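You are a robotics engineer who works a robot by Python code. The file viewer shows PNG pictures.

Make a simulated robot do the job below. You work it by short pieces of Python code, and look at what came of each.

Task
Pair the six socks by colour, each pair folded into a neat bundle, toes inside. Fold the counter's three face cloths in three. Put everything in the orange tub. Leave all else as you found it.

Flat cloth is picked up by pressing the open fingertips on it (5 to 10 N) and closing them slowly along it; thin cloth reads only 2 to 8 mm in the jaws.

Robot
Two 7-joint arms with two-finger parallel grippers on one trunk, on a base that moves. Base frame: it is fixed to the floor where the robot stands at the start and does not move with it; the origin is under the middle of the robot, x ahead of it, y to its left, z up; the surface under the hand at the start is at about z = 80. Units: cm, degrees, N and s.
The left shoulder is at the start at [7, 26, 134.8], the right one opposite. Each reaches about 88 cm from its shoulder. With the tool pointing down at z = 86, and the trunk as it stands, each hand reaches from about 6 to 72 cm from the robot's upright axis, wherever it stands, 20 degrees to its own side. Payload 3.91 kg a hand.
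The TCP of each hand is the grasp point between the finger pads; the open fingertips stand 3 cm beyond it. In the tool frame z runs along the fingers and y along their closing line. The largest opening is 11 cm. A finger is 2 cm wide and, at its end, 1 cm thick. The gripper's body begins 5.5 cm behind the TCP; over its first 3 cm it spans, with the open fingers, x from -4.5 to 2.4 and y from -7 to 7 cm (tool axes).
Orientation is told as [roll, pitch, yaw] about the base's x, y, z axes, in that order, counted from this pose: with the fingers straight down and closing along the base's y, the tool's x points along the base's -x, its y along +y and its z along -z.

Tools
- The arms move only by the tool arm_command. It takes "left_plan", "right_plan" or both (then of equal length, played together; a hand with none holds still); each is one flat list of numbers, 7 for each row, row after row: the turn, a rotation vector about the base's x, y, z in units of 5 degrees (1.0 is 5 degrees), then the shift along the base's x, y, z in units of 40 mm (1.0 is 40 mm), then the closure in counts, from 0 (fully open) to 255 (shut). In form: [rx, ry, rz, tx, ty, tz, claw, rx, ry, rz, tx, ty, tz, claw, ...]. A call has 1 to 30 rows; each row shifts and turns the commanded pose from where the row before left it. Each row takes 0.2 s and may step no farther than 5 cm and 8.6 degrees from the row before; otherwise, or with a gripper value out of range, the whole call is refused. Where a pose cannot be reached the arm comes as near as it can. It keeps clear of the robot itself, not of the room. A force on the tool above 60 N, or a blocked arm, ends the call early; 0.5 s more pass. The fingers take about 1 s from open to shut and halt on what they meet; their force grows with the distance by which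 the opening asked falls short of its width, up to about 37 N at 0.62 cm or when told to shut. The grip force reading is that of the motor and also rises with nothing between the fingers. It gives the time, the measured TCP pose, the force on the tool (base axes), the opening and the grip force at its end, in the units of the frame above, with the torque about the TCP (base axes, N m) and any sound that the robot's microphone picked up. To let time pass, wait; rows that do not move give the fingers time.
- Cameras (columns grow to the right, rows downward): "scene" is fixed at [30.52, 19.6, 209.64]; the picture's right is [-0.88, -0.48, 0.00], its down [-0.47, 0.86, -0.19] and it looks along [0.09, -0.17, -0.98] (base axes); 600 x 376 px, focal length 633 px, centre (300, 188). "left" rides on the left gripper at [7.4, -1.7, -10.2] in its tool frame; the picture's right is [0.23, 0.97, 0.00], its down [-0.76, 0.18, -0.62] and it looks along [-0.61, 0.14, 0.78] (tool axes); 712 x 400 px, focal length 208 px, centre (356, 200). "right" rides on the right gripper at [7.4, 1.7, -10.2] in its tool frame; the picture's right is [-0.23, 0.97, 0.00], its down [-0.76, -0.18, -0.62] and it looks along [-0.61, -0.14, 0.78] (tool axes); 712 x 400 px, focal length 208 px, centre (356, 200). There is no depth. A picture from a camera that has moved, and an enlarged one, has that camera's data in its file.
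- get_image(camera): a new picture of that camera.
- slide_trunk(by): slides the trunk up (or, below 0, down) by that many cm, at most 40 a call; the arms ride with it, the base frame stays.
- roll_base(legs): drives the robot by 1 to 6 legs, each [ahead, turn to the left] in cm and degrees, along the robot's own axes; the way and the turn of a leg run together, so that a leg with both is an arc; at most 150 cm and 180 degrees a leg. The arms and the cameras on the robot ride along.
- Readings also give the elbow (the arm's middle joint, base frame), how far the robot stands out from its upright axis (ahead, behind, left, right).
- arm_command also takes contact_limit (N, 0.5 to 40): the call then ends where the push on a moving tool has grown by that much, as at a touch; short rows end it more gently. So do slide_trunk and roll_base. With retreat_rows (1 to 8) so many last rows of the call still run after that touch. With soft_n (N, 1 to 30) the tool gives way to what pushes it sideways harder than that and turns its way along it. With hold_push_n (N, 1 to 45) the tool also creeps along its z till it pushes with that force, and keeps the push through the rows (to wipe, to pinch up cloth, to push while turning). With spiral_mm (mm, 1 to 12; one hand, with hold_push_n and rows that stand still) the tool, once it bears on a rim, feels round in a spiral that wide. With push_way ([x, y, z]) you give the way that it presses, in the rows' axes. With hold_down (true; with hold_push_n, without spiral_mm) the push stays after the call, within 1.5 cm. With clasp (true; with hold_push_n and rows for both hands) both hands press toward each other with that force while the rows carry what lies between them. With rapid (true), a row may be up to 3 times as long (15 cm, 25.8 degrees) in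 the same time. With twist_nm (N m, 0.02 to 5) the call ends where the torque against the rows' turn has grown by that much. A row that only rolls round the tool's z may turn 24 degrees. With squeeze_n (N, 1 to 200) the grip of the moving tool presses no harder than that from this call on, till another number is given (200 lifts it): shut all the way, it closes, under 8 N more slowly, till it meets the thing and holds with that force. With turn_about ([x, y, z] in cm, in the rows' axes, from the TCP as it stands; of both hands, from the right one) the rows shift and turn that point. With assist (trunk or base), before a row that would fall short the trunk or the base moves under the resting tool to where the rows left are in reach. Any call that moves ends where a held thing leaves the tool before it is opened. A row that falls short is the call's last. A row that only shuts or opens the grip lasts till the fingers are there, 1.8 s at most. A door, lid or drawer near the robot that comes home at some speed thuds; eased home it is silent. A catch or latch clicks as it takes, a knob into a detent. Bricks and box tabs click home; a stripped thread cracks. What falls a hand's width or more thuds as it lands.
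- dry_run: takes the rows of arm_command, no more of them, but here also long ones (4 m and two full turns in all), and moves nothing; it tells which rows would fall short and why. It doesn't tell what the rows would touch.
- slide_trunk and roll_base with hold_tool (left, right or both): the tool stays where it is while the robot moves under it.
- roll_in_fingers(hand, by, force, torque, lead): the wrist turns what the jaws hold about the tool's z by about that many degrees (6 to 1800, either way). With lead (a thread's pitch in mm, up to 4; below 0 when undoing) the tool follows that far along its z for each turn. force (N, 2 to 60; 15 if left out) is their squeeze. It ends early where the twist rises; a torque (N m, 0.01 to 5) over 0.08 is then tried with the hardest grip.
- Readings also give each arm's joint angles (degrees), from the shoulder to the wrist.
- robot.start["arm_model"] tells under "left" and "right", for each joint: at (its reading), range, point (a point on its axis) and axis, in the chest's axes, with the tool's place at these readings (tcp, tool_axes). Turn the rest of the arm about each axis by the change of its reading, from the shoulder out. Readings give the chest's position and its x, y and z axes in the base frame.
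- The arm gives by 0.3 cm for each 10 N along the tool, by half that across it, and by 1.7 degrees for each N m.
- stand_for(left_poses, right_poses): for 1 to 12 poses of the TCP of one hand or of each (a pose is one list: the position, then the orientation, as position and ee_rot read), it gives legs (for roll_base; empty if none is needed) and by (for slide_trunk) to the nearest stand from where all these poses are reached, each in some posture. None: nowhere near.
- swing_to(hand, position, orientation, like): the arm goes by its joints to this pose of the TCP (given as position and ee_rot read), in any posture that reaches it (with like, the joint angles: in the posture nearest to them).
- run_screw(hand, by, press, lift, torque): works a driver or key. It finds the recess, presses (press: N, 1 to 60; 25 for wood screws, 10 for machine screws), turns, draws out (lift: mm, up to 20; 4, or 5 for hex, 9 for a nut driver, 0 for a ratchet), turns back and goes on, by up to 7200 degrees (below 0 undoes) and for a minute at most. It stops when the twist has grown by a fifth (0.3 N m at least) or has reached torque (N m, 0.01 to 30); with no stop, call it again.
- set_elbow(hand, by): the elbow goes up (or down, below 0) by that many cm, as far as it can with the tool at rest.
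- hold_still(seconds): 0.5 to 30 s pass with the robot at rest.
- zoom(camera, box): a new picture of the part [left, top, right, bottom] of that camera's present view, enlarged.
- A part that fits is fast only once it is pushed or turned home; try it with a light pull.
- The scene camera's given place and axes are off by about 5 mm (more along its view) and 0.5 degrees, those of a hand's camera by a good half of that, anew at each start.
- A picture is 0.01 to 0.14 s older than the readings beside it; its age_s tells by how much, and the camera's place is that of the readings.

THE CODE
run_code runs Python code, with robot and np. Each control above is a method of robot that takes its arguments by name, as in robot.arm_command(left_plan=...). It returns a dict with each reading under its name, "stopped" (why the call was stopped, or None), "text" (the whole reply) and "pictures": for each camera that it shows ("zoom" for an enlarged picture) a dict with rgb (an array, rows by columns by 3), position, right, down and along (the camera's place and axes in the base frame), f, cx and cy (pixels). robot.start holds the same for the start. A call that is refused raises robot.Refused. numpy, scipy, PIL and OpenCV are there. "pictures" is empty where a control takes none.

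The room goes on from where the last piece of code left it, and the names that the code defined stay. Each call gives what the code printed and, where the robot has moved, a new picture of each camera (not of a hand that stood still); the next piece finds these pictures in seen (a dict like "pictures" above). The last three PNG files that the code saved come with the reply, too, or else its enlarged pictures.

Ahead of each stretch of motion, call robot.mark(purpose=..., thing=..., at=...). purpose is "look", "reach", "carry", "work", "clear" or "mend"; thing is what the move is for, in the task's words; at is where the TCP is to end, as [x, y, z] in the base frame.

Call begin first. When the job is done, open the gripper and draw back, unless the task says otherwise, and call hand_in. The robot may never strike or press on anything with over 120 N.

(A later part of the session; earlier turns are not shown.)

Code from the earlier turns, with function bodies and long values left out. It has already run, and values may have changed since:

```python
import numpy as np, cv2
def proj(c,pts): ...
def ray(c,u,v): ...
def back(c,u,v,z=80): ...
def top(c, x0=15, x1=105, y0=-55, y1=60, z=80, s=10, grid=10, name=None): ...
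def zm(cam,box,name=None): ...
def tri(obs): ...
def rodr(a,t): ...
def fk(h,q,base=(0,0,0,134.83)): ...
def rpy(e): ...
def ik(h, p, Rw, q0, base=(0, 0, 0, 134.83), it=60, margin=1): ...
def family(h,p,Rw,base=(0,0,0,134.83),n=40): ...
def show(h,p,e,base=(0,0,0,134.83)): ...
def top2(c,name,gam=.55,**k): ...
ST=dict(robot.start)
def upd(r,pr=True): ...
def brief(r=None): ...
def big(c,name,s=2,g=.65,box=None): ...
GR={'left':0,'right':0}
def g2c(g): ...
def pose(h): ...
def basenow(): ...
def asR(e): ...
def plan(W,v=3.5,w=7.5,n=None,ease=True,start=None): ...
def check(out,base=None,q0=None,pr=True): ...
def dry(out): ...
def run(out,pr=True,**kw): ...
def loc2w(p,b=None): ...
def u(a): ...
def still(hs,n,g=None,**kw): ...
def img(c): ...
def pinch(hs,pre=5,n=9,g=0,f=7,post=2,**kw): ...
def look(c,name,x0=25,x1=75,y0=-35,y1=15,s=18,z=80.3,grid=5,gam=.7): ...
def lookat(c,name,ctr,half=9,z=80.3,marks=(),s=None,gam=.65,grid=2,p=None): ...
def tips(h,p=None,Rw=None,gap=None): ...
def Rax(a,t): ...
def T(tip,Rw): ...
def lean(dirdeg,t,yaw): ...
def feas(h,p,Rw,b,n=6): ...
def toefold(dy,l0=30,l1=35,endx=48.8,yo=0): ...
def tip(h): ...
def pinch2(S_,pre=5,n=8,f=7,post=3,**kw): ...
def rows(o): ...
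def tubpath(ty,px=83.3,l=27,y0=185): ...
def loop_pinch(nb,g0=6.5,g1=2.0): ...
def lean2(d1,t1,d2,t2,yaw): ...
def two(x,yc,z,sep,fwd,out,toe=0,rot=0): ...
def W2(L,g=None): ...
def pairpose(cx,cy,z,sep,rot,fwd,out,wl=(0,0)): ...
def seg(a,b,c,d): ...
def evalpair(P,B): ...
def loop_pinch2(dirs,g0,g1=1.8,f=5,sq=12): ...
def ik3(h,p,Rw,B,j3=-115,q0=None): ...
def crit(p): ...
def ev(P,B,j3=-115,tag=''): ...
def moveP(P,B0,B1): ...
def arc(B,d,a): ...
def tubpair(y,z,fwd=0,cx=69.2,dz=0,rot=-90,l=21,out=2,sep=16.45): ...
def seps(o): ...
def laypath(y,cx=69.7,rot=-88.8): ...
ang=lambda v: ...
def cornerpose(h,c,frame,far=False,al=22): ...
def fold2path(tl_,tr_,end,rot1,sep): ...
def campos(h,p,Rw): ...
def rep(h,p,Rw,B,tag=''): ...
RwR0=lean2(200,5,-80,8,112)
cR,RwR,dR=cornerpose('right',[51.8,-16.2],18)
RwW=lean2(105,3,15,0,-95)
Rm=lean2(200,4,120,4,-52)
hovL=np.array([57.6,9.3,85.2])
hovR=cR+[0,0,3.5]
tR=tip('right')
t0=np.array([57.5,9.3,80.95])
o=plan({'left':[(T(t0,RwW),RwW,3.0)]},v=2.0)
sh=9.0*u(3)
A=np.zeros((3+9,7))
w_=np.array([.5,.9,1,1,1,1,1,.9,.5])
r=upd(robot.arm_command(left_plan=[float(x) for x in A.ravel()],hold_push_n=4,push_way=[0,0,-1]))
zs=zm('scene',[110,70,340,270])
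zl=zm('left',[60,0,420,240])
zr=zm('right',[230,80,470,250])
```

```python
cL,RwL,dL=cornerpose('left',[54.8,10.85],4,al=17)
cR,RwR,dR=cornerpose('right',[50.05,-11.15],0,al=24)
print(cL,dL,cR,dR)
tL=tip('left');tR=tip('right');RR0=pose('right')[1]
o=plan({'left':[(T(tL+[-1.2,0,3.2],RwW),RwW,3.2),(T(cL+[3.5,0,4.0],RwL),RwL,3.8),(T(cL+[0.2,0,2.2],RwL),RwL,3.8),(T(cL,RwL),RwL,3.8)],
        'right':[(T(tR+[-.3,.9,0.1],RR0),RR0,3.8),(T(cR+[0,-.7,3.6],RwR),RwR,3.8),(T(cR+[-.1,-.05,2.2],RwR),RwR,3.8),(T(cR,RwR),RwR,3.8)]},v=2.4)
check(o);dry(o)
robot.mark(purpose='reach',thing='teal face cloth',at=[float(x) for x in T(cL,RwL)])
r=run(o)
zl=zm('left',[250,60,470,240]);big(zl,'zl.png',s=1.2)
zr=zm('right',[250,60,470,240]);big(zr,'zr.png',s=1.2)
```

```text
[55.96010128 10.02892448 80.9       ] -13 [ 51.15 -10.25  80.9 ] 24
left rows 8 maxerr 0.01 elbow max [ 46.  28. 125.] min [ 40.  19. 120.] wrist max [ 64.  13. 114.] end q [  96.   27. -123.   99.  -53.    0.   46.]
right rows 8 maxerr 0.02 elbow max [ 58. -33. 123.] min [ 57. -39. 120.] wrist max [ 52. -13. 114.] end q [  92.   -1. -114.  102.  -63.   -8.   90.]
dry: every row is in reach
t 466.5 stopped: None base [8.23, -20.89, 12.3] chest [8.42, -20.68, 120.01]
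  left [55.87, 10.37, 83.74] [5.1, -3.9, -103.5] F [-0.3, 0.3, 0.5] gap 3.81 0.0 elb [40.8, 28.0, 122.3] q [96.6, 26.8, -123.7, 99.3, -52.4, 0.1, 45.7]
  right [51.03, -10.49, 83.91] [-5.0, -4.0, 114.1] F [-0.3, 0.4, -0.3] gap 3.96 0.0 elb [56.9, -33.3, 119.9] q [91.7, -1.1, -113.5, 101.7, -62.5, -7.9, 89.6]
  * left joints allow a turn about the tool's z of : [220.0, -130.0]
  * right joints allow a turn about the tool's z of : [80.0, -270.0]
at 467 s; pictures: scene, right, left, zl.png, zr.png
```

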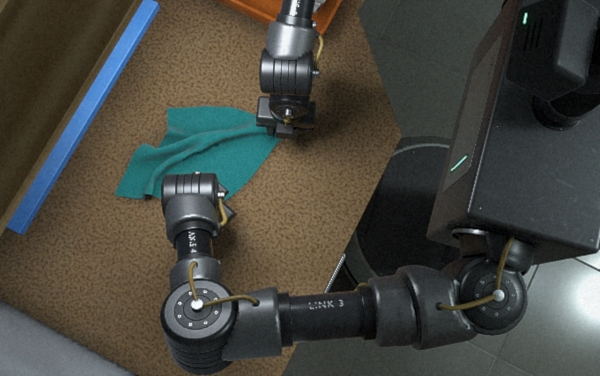

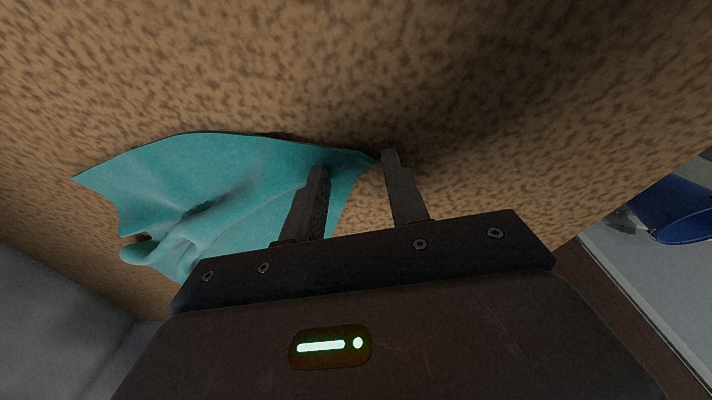

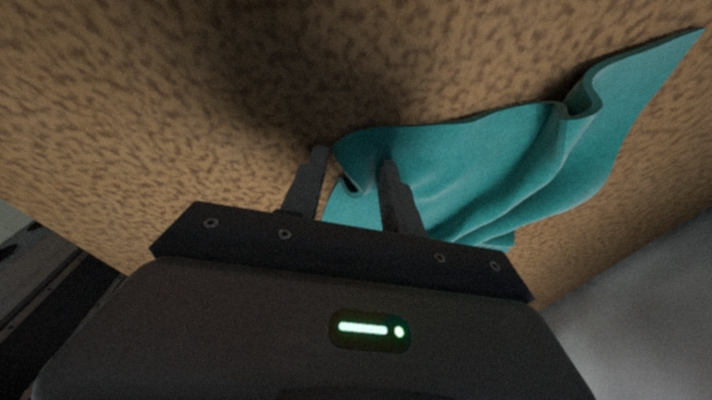

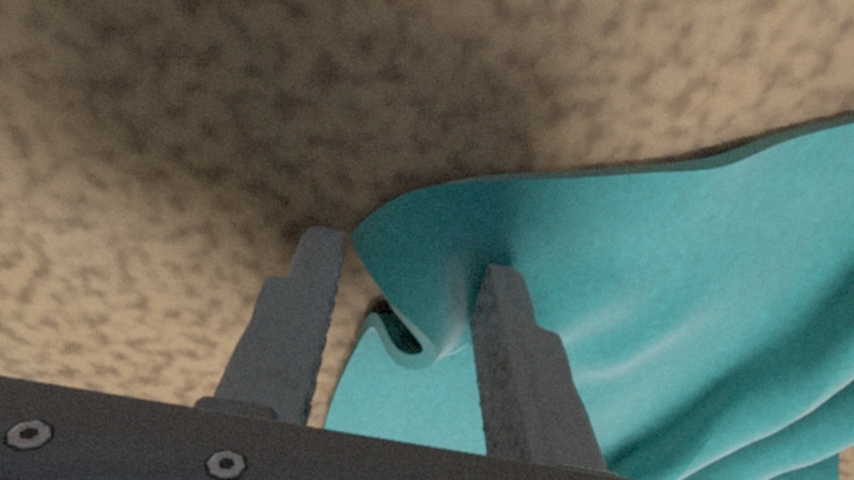

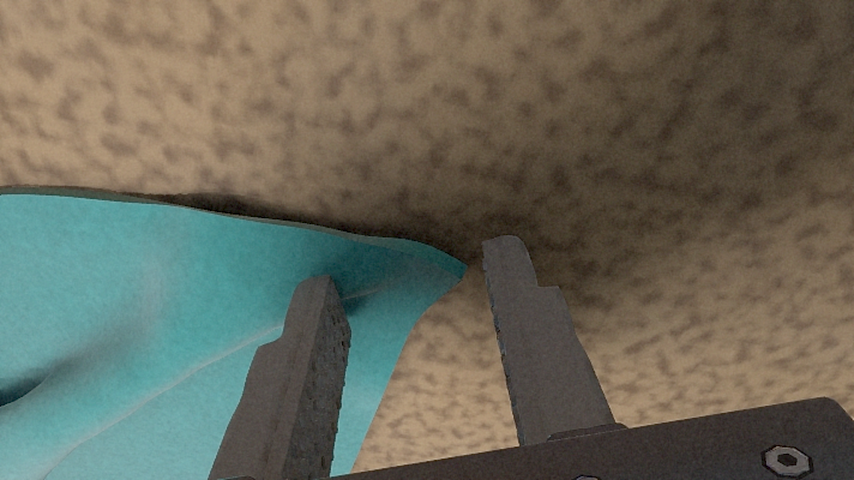

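```python
robot.mark(purpose='work',thing='teal face cloth',at=[float(x) for x in T(cL+1.3*u(dL)-[0,0,.5],RwL)])
r=pinch2({'left':1.3*u(dL),'right':1.3*u(dR)},pre=4,n=7,f=7,post=3,push_way=[0,0,-1])
print(tip('left'),tip('right'))
zl=zm('left',[250,60,470,240]);big(zl,'zl.png',s=1.2)
zr=zm('right',[250,60,470,240]);big(zr,'zr.png',s=1.2)
```

```text
t 469.5 stopped: None base [8.22, -20.89, 12.3] chest [8.2, -20.77, 120.01]
  left [56.89, 10.07, 83.27] [5.2, -4.0, -103.5] F [-3.7, 0.3, 7.0] gap 0.54 5.8 elb [41.4, 27.2, 121.7] q [95.5, 25.5, -123.4, 95.9, -52.2, 1.3, 44.3]
  right [51.96, -10.09, 83.32] [-5.0, -4.4, 114.4] F [-3.2, -1.0, 6.7] gap 0.36 10.1 elb [56.9, -33.3, 119.3] q [90.8, -1.1, -113.8, 98.5, -61.6, -7.2, 86.4]
  * left_mean force : [-3.76, 0.21, 7.22]
  * right_mean force : [-3.12, -1.02, 6.73]
  * left joints allow a turn about the tool's z of : [220.0, -130.0]
  * right joints allow a turn about the tool's z of : [90.0, -270.0]
[57.10573327  9.80387692 80.28962458] [52.10339683 -9.77318403 80.340224  ]
at 470 s; pictures: scene, right, left, zl.png, zr.png
```

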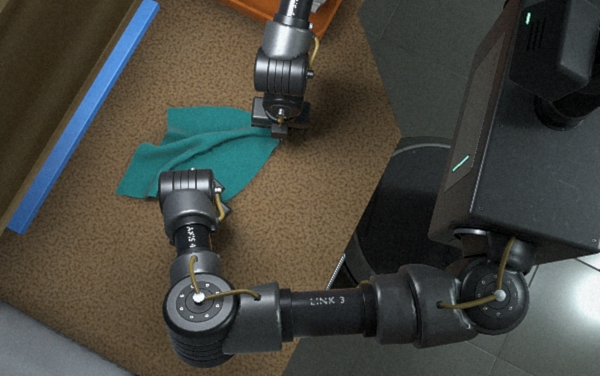

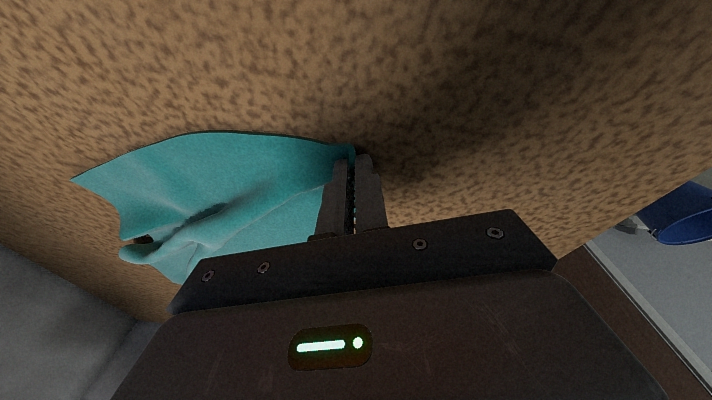

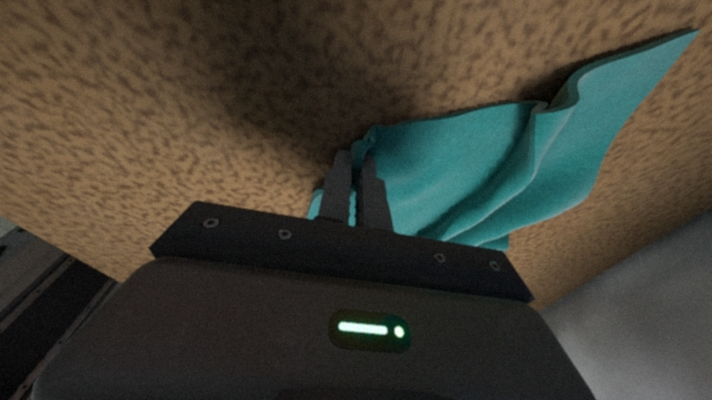

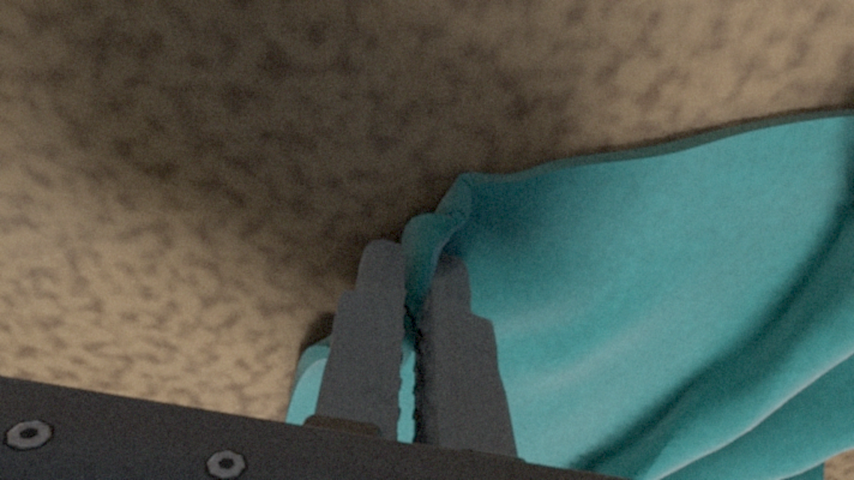

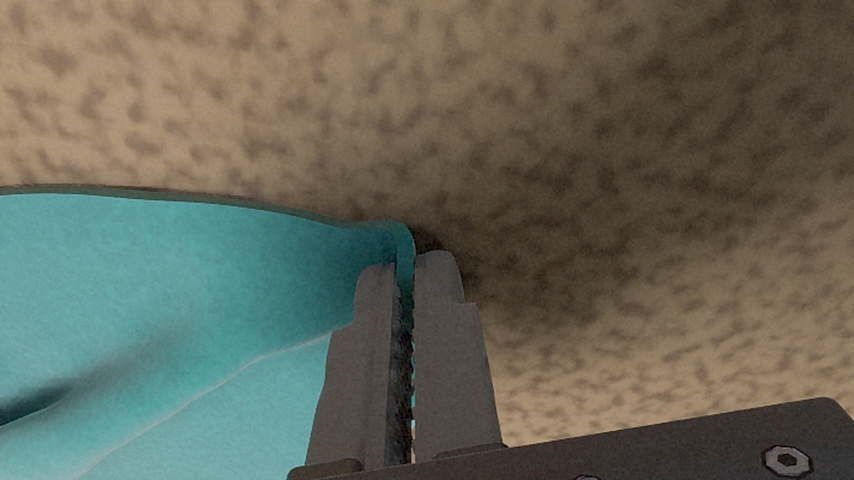

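```python
L=[two(53.5,-1.2,85.5,22.0,-4,9,12,rot=-10),two(50,-3.5,91,23.8,-7,15,3,rot=-3),two(46,-5.2,92.5,24.2,-7,16,0,rot=2)]
o=plan(W2(L),v=2.2)
check(o);dry(o);print(seps(o))
robot.mark(purpose='work',thing='teal face cloth',at=[float(x) for x in L[-1][0][0]])
r=run(o)
zs=zm('scene',[140,50,380,270]);lookat('scene','top.png',(58,-2),half=20,p=zs)
```

```text
left rows 11 maxerr 0.01 elbow max [ 41.  35. 128.] min [ 32.  27. 122.] wrist max [ 55.  16. 121.] end q [ 108.   43. -116.  131.  -54.   -1.   76.]
right rows 11 maxerr 0.01 elbow max [ 58. -33. 127.] min [ 57. -43. 119.] wrist max [ 52. -13. 121.] end q [ 102.   14. -103.  136.  -67.  -15.  131.]
dry: every row is in reach
[20.2 20.4 20.8 21.4 22.  22.6 23.2 23.6 24.  24.2 24.2 24.2]
t 472.2 stopped: None base [8.23, -20.89, 12.3] chest [8.42, -20.68, 119.83]
  left [45.42, 7.7, 95.16] [7.4, -16.1, -88.9] F [0.4, -1.8, 0.0] gap 0.51 4.5 elb [32.8, 35.3, 127.9] q [108.3, 42.8, -115.4, 131.7, -54.3, -1.6, 76.2]
  right [46.36, -17.95, 95.07] [-7.0, -15.7, 92.6] F [-0.4, 2.7, -0.1] gap 0.36 8.8 elb [57.9, -42.4, 127.0] q [102.0, 13.1, -102.7, 135.6, -67.4, -14.4, 131.1]
  * left joints allow a turn about the tool's z of : [240.0, -90.0]
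  * right joints allow a turn about the tool's z of : [40.0, -300.0]
at 472 s; pictures: scene, right, left, top.png
```

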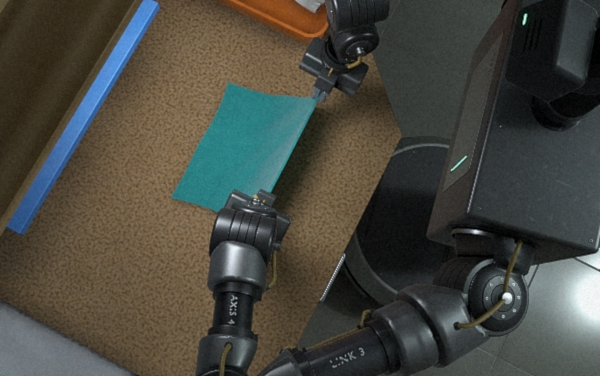

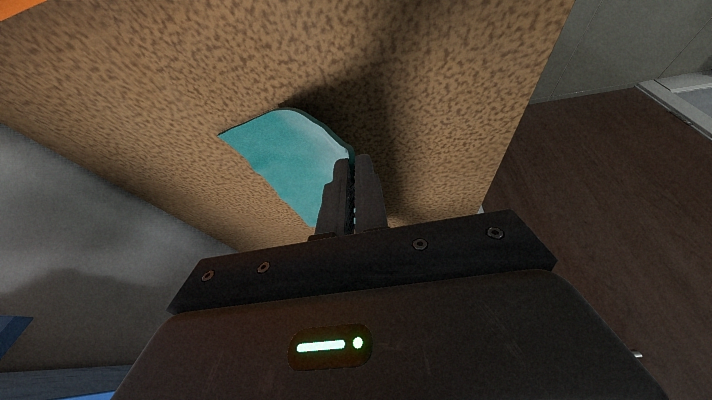

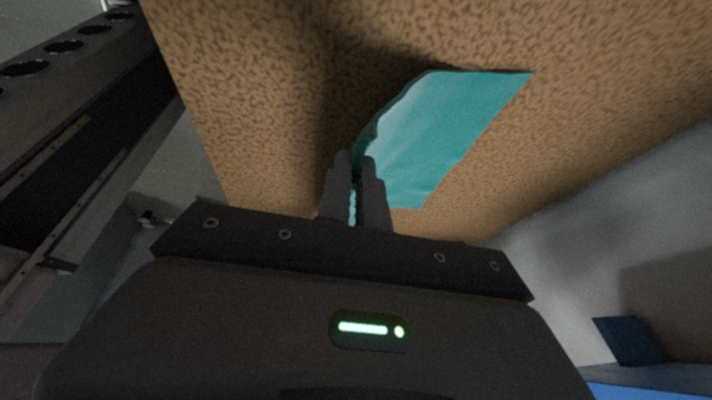

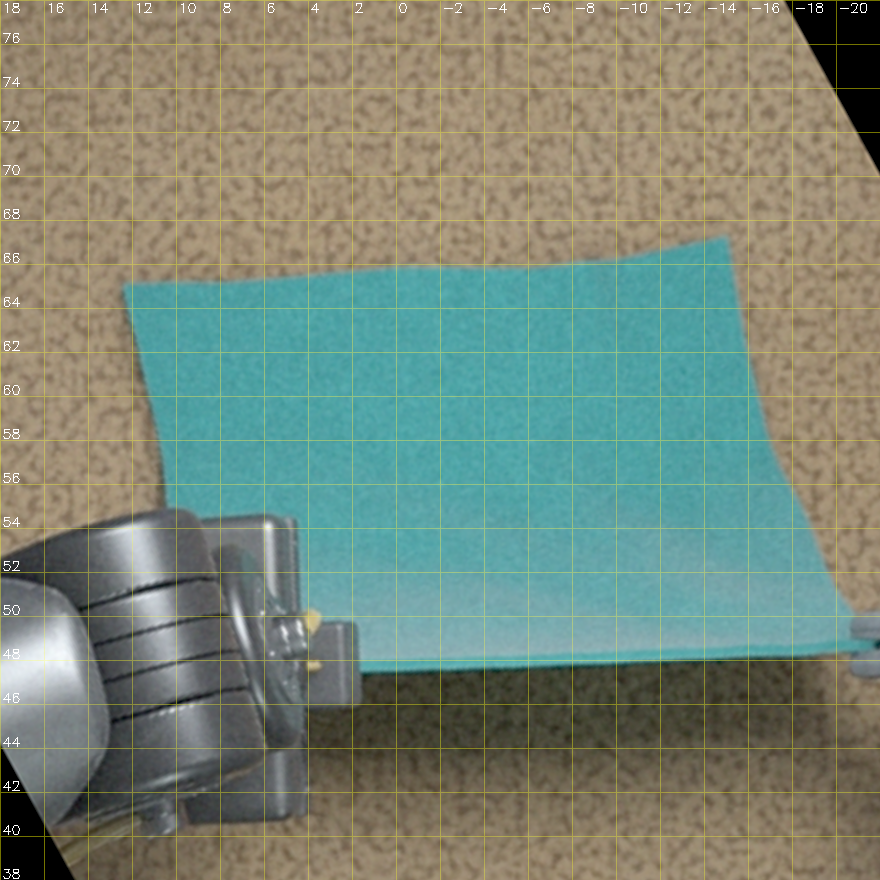

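```python
L=[two(42.6,-4.8,90.3,24.1,-4,16,0,rot=5),two(40,-4.7,85.3,24.1,-2,15,0,rot=6)]
o=plan(W2(L),v=2.0)
check(o);dry(o)
```

```text
left rows 7 maxerr 0.01 elbow max [ 33.  36. 128.] min [ 32.  35. 123.] wrist max [ 42.  15. 121.] end q [  99.   44. -120.  138.  -53.  -13.   80.]
right rows 7 maxerr 0.02 elbow max [ 58. -39. 127.] min [ 58. -42. 120.] wrist max [ 45. -22. 121.] end q [  92.    8. -107.  135.  -66.  -22.  128.]
dry: every row is in reach
at 472 s; pictures: scene
```

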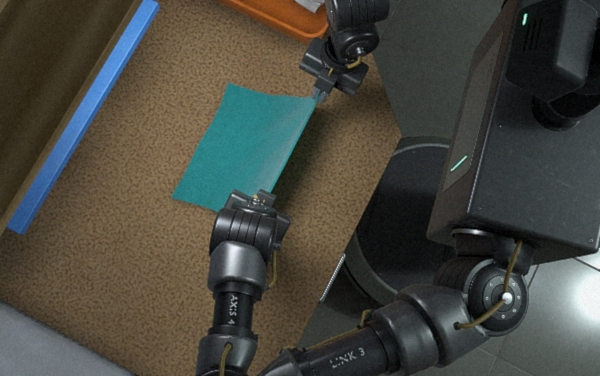

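```python
robot.mark(purpose='work',thing='teal face cloth',at=[float(x) for x in L[-1][0][0]])
r=run(o)
zs=zm('scene',[160,50,390,260]);lookat('scene','top.png',(53,-3),half=18,p=zs)
print(tip('left'),tip('right'))
```

```text
t 474.2 stopped: None base [8.23, -20.89, 12.3] chest [8.43, -20.72, 120.0]
  left [38.58, 8.01, 88.09] [1.7, -14.8, -84.2] F [-0.3, -1.7, -0.2] gap 0.51 5.1 elb [33.1, 36.1, 122.7] q [98.4, 43.9, -120.3, 137.7, -53.2, -13.1, 80.0]
  right [41.25, -17.52, 88.12] [-2.2, -15.2, 96.2] F [-0.2, 2.5, -0.2] gap 0.36 9.4 elb [58.3, -39.4, 119.6] q [90.8, 8.5, -107.2, 134.7, -66.3, -22.7, 127.8]
  * left joints allow a turn about the tool's z of : [250.0, -90.0]
  * right joints allow a turn about the tool's z of : [40.0, -300.0]
[38.74595224  7.25691528 85.19080645] [ 41.27960366 -16.72617192  85.22708441]
at 474 s; pictures: scene, right, left, top.png
```

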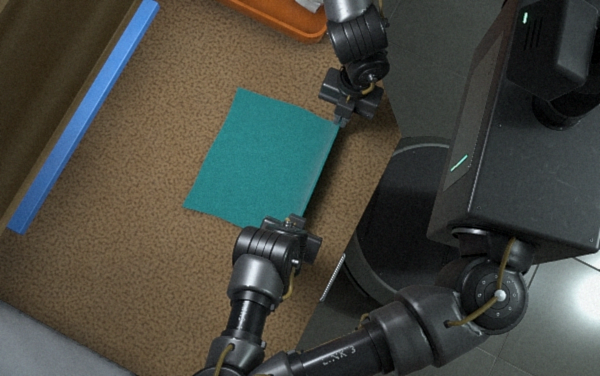

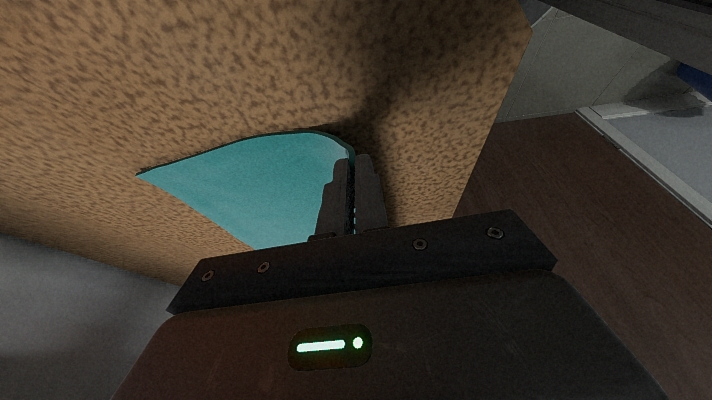

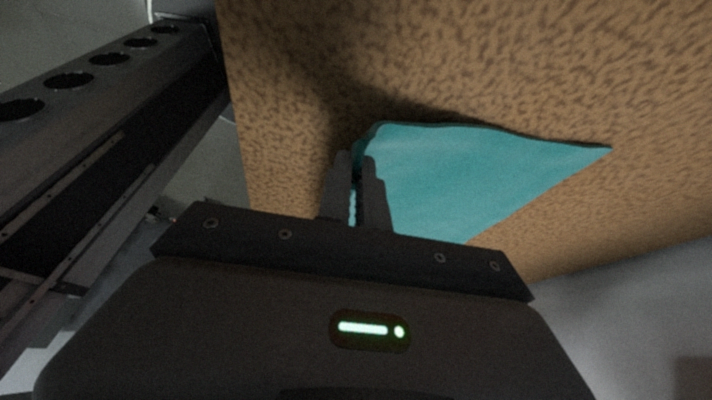

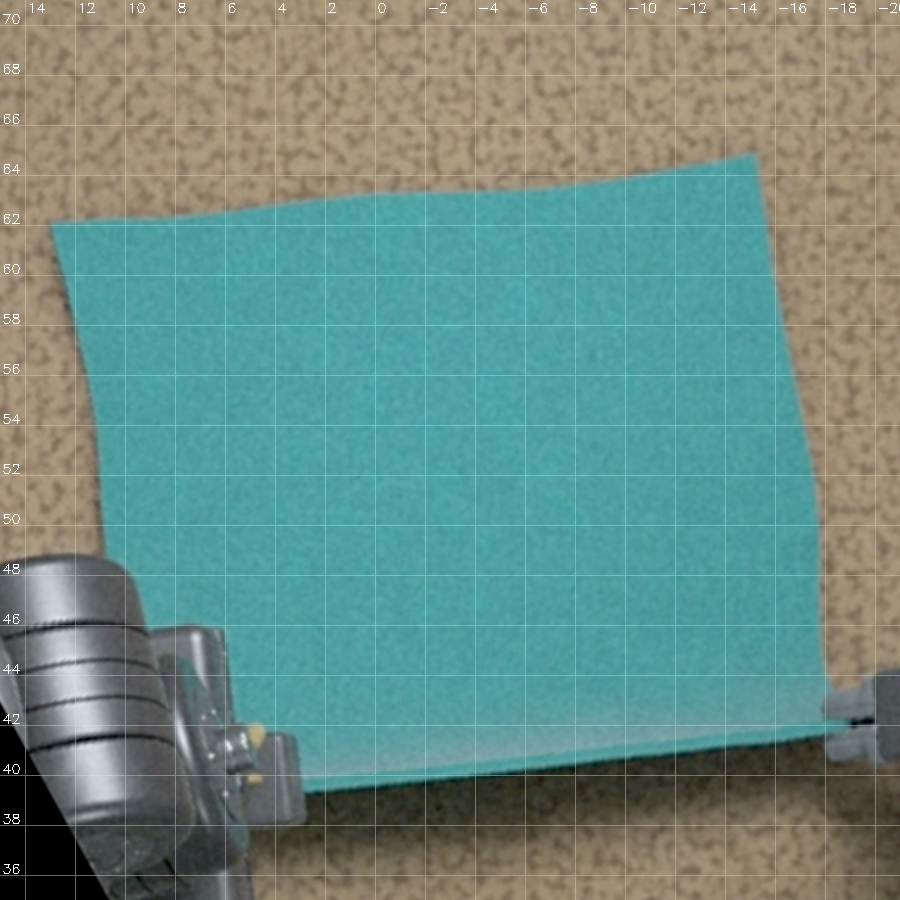

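```python
sep=24.05
L=[two(41.0,-4.6,87.2,sep,3,16,2,rot=6),two(44.6,-4.3,88.2,sep,12,18,0,rot=6),two(48.1,-3.95,85.9,sep,17,18,0,rot=6),two(49.6,-3.8,82.2,sep,14,16,0,rot=6)]
o=plan(W2(L),v=1.7,w=5)
check(o);print(seps(o))
d_=robot.dry_run(**{h+'_plan':[float(x) for x in rows(v_).ravel()] for h,v_ in o.items()})['text'];print(d_)
if 'every row' in d_:
    robot.mark(purpose='work',thing='teal face cloth',at=[float(x) for x in L[-1][0][0]])
    r=run(o)
    zs=zm('scene',[160,50,390,260]);lookat('scene','p.png',(53,-3),half=17,z=81,p=zs,s=26,gam=.8)
    z1=zm('right',[200,60,500,260]);big(z1,'z1.png',1.3,g=.6)
    z2=zm('left',[220,60,520,260]);big(z2,'z2.png',1.3,g=.6)
```

```text
left rows 11 maxerr 0.02 elbow max [ 39.  36. 125.] min [ 33.  31. 122.] wrist max [ 52.  16. 116.] end q [  96.   32. -122.  102.  -53.   19.   63.]
right rows 11 maxerr 0.01 elbow max [ 59. -39. 121.] min [ 58. -47. 117.] wrist max [ 58. -22. 116.] end q [  86.   18. -106.  104.  -58.    6.   91.]
[24.1 24.1 24.1 24.  24.1 24.1 24.1 24.1 24.  24.  24.  24. ]
every row is in reach
t 476.9 stopped: None base [8.23, -20.89, 12.3] chest [8.4, -20.68, 119.95]
  left [48.89, 9.05, 85.04] [-14.1, -16.0, -82.0] F [0.1, -0.8, -0.2] gap 0.51 5.0 elb [38.5, 31.0, 121.5] q [95.3, 32.8, -120.8, 102.3, -53.8, 18.4, 63.0]
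  right [51.62, -16.46, 84.97] [14.3, -15.6, 94.4] F [-0.3, 1.4, -0.2] gap 0.33 8.8 elb [58.5, -45.5, 116.8] q [86.5, 17.8, -106.1, 103.6, -58.1, 6.5, 90.9]
  * left joints allow a turn about the tool's z of : [240.0, -110.0]
  * right joints allow a turn about the tool's z of : [80.0, -270.0]
at 477 s; pictures: scene, right, left, p.png, z1.png, z2.png
```

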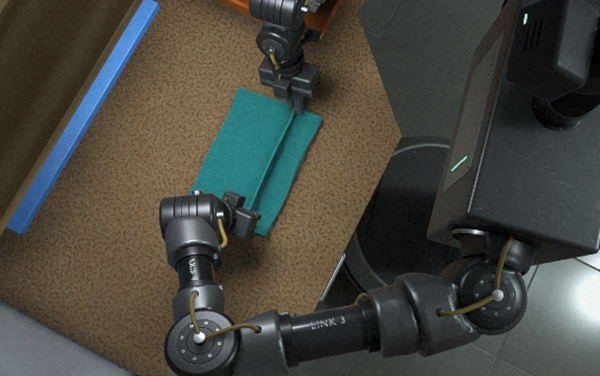

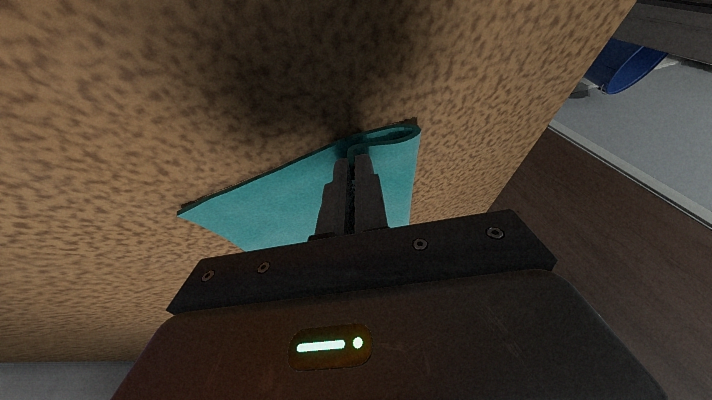

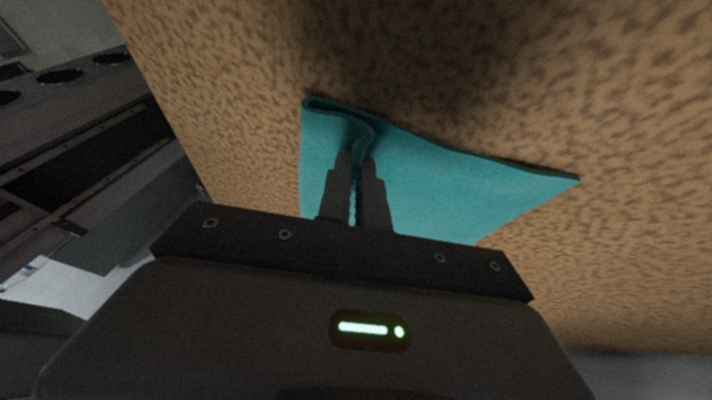

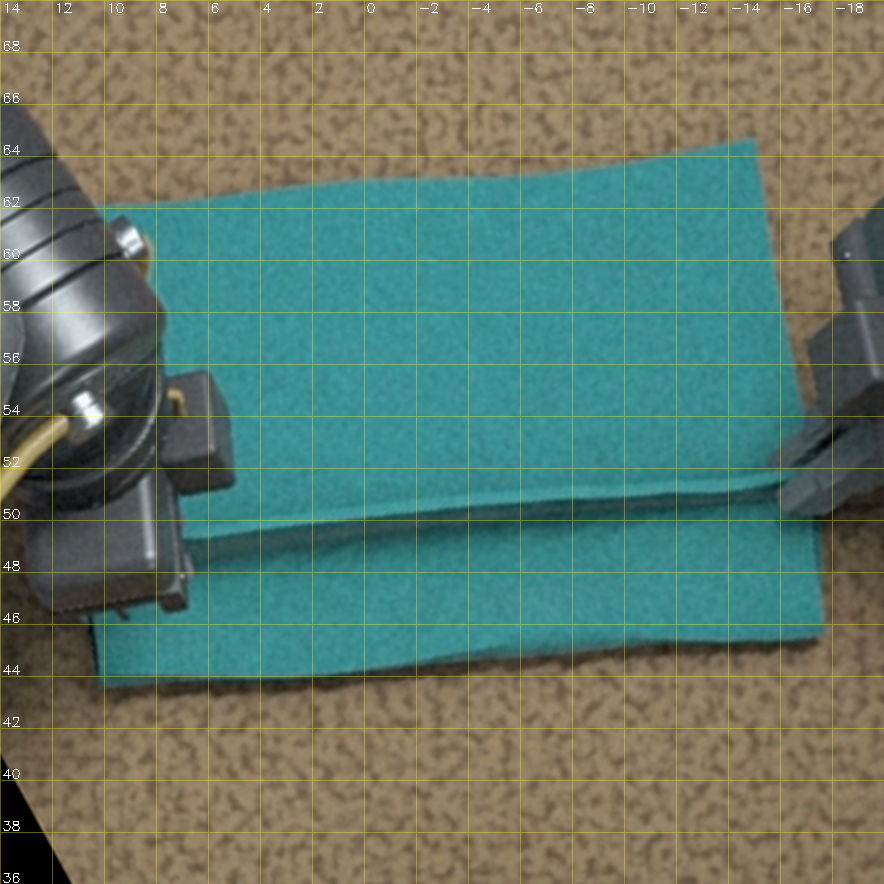

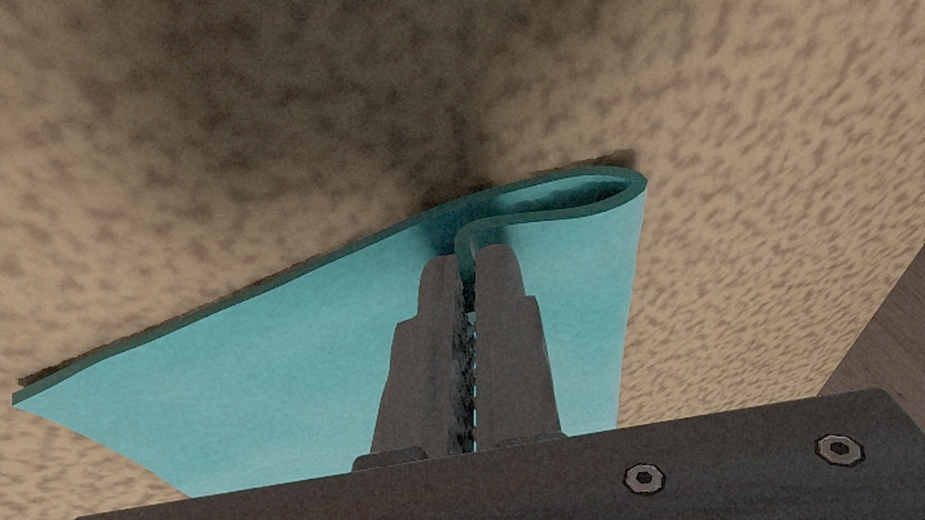

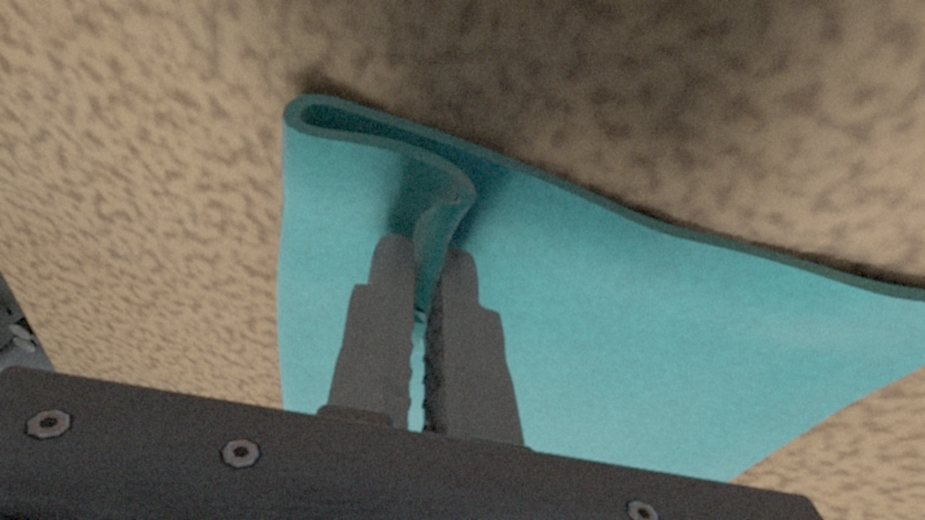

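```python
robot.mark(purpose='clear',thing='teal face cloth',at=[float(x) for x in two(54.3,-3.3,82.0,sep+.3,2,11,-5,rot=6)[0][0]])
r=run(plan(W2([two(51.1,-3.65,82.1,sep,11,15,rot=6)],[3.8]),n=4,ease=False),pr=False)
print(r['stopped'])
cFL,RFL,dFL=cornerpose('left',[61.8,13.35],8,far=True);cFR,RFR,dFR=cornerpose('right',[64.5,-14.75],8,far=True)
print(cFL,dFL,cFR,dFR)
L2=two(54.3,-3.2,82.0,sep+.5,2,11,-5,rot=6)
robot.mark(purpose='reach',thing='teal face cloth',at=[float(x) for x in T(cFL,RFL)])
W={'left':[L2[0]+(3.8,),(T(cFL+[-0.3,0,3.4],RFL),RFL,3.8)],'right':[L2[1]+(3.8,),(T(cFR+[-0.3,0,3.4],RFR),RFR,3.8)]}
o=plan(W,v=1.8,w=5)
check(o);dry(o)
r=run(o)
zs=zm('scene',[160,50,390,260]);lookat('scene','p.png',(53,-3),half=17,z=81,p=zs,s=26,gam=.8)
z1=zm('right',[260,70,460,220]);z2=zm('left',[250,70,450,220])
lookat('right','r2.png',(63,-14),half=5,z=80.5,marks=tips('right',T(cFR,RFR),RFR,3.8),p=z1,s=60)
lookat('left','l2.png',(61,12),half=5,z=80.5,marks=tips('left',T(cFL,RFL),RFL,3.8),p=z2,s=60)
```

```text
None
[60.83596092 12.30566833 80.9       ] 210 [ 63.28544933 -14.01184915  80.9       ] 166
left rows 9 maxerr 0.01 elbow max [ 42.  31. 123.] min [ 39.  26. 122.] wrist max [ 60.  15. 114.] end q [  98.   23. -120.   81.  -61.   17.   78.]
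right rows 9 maxerr 0.01 elbow max [ 59. -38. 120.] min [ 58. -45. 117.] wrist max [ 64. -17. 114.] end q [  92.    7. -108.   80.  -68.    9.  100.]
dry: every row is in reach
t 480.4 stopped: None base [8.23, -20.89, 12.3] chest [8.44, -20.73, 120.06]
  left [60.68, 12.56, 87.26] [-5.2, -3.9, -59.8] F [0.0, 0.3, -0.1] gap 3.81 0.1 elb [42.3, 25.6, 123.3] q [97.6, 22.8, -120.5, 81.1, -60.9, 16.9, 77.7]
  right [63.19, -14.3, 87.28] [5.0, -4.1, 75.6] F [-0.3, 0.5, -0.4] gap 3.81 0.1 elb [58.1, -38.4, 120.49] q [92.1, 7.0, -108.3, 79.7, -67.7, 9.4, 100.1]
  * left joints allow a turn about the tool's z of : [260.0, -100.0]
  * right joints allow a turn about the tool's z of : [80.0, -290.0]
at 480 s; pictures: scene, right, left, p.png, r2.png, l2.png
```

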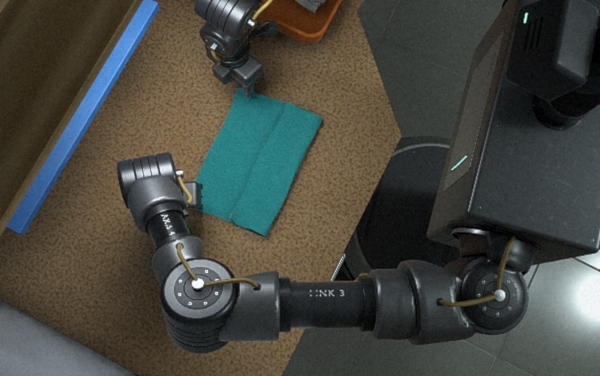

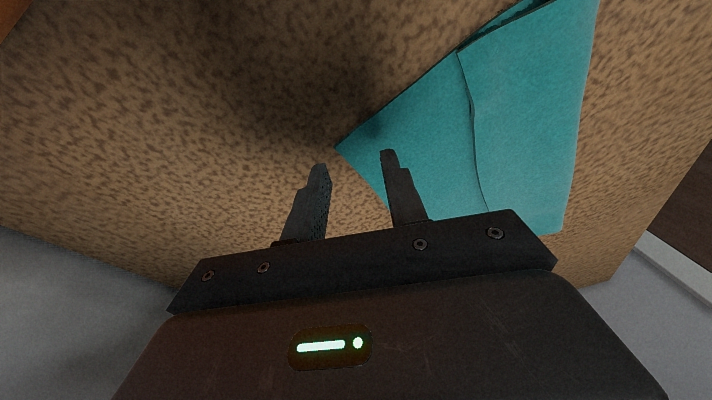

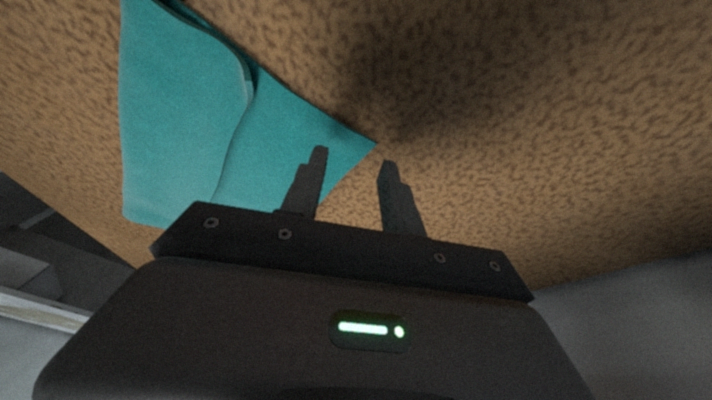

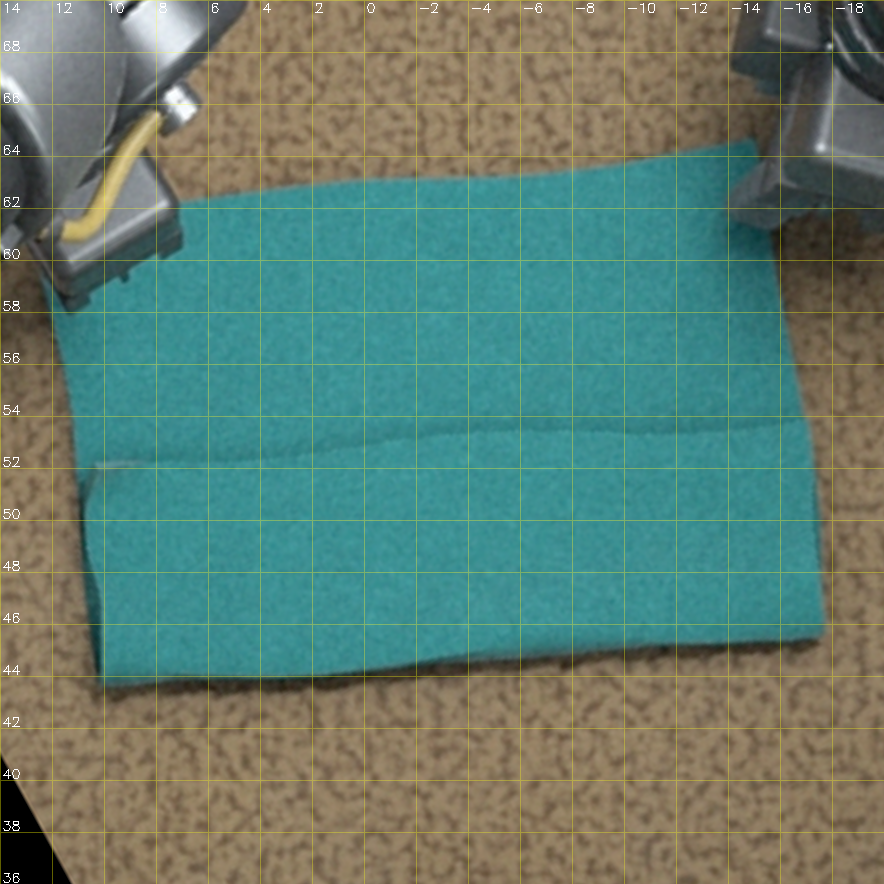

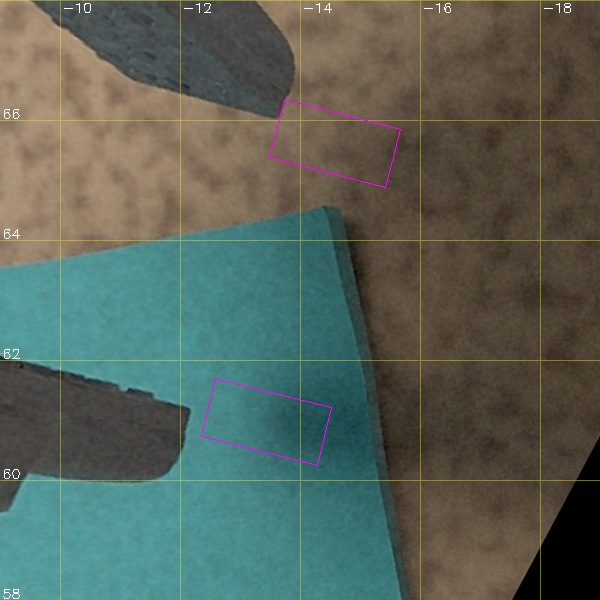

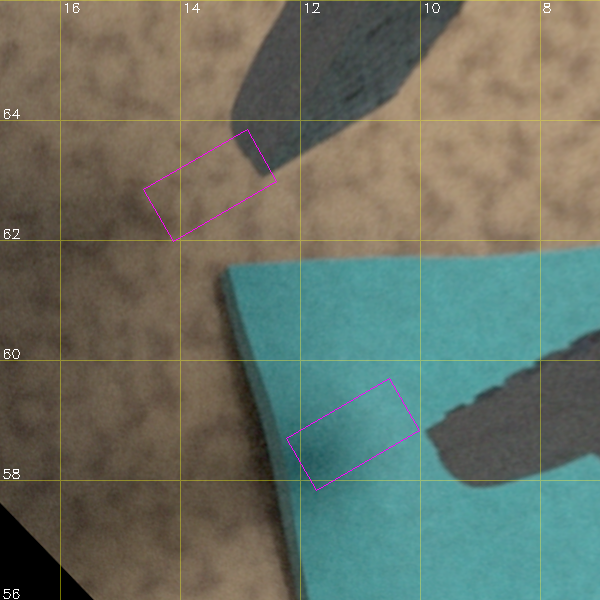

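```python
cFL=cFL+[-0.2,-0.1,0];cFR=cFR+[0,0.05,0]
r=run(plan({'left':[(T(cFL,RFL),RFL,3.8)],'right':[(T(cFR,RFR),RFR,3.8)]},v=2),pr=False)
robot.mark(purpose='work',thing='teal face cloth',at=[float(x) for x in T(cFL+1.35*u(dFL)-[0,0,.5],RFL)])
r=pinch2({'left':1.35*u(dFL),'right':1.35*u(dFR)},pre=4,n=7,f=7,post=3,push_way=[0,0,-1])
tl_,tr_=tip('left'),tip('right');print(tl_,tr_,np.linalg.norm(tl_-tr_))
gaps=(ST['left_finger_gap'],ST['right_finger_gap'])
if min(gaps)>0.15 and max(gaps)<0.9 and not r['stopped']:
    sep=np.linalg.norm(tl_-tr_)+.1
    Lf=fold2path(tl_,tr_,(47.3,-3.1),4.8,sep)
    robot.mark(purpose='work',thing='teal face cloth',at=[float(x) for x in Lf[-1][0][0]])
    o=plan(W2(Lf),v=1.7,w=5);check(o)
    d_=robot.dry_run(**{h+'_plan':[float(x) for x in rows(v_).ravel()] for h,v_ in o.items()})['text'];print(d_)
    if 'every row' in d_: r=run(o)
zs=zm('scene',[160,50,390,260]);lookat('scene','p.png',(50,-3),half=17,z=81.3,p=zs,s=26,gam=.8)
z1=zm('right',[200,60,500,260]);big(z1,'z1.png',1.3,g=.6)
z2=zm('left',[220,60,520,260]);big(z2,'z2.png',1.3,g=.6)
```

```text
t 484.8 stopped: None base [8.23, -20.89, 12.3] chest [8.36, -20.74, 120.06]
  left [59.67, 11.75, 83.29] [-4.7, -4.0, -59.7] F [2.5, 0.4, 7.2] gap 0.51 7.2 elb [42.5, 25.6, 120.4] q [93.0, 22.7, -120.1, 81.5, -58.7, 12.3, 78.4]
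  right [62.3, -13.95, 83.27] [4.4, -4.1, 75.9] F [3.6, 0.1, 7.3] gap 0.69 11.3 elb [57.9, -37.7, 117.6] q [87.8, 5.8, -109.4, 78.1, -65.6, 5.5, 99.3]
  * left_mean force : [1.96, -0.05, 6.65]
  * right_mean force : [3.65, 0.1, 7.31]
  * left joints allow a turn about the tool's z of : [260.0, -100.0]
  * right joints allow a turn about the tool's z of : [80.0, -290.0]
[59.56299114 11.44590455 80.30737112] [ 62.12887663 -13.68651328  80.28649677] 25.263068509325265
left rows 14 maxerr 0.01 elbow max [ 42.  37. 124.] min [ 31.  25. 120.] wrist max [ 59.  19. 115.] end q [  94.   47. -120.  128.  -45.  -21.   63.]
right rows 14 maxerr 0.01 elbow max [ 59. -38. 121.] min [ 58. -45. 118.] wrist max [ 63. -16. 115.] end q [  89.   10. -111.  128.  -67.  -34.  121.]
every row is in reach
t 488.1 stopped: None base [8.23, -20.89, 12.3] chest [8.41, -20.68, 119.88]
  left [45.3, 10.38, 85.44] [14.3, -15.6, -87.0] F [-0.7, 0.2, 0.7] gap 0.48 5.9 elb [31.3, 37.5, 119.8] q [93.0, 47.5, -119.5, 128.4, -45.7, -21.6, 63.5]
  right [47.53, -16.58, 85.5] [-13.8, -15.8, 96.8] F [-0.2, 0.7, -0.2] gap 0.69 11.7 elb [58.3, -40.2, 117.6] q [88.1, 9.6, -110.5, 127.5, -67.3, -33.9, 120.5]
  * left joints allow a turn about the tool's z of : [230.0, -110.0]
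  * right joints allow a turn about the tool's z of : [50.0, -290.0]
at 488 s; pictures: scene, right, left, p.png, z1.png, z2.png
```

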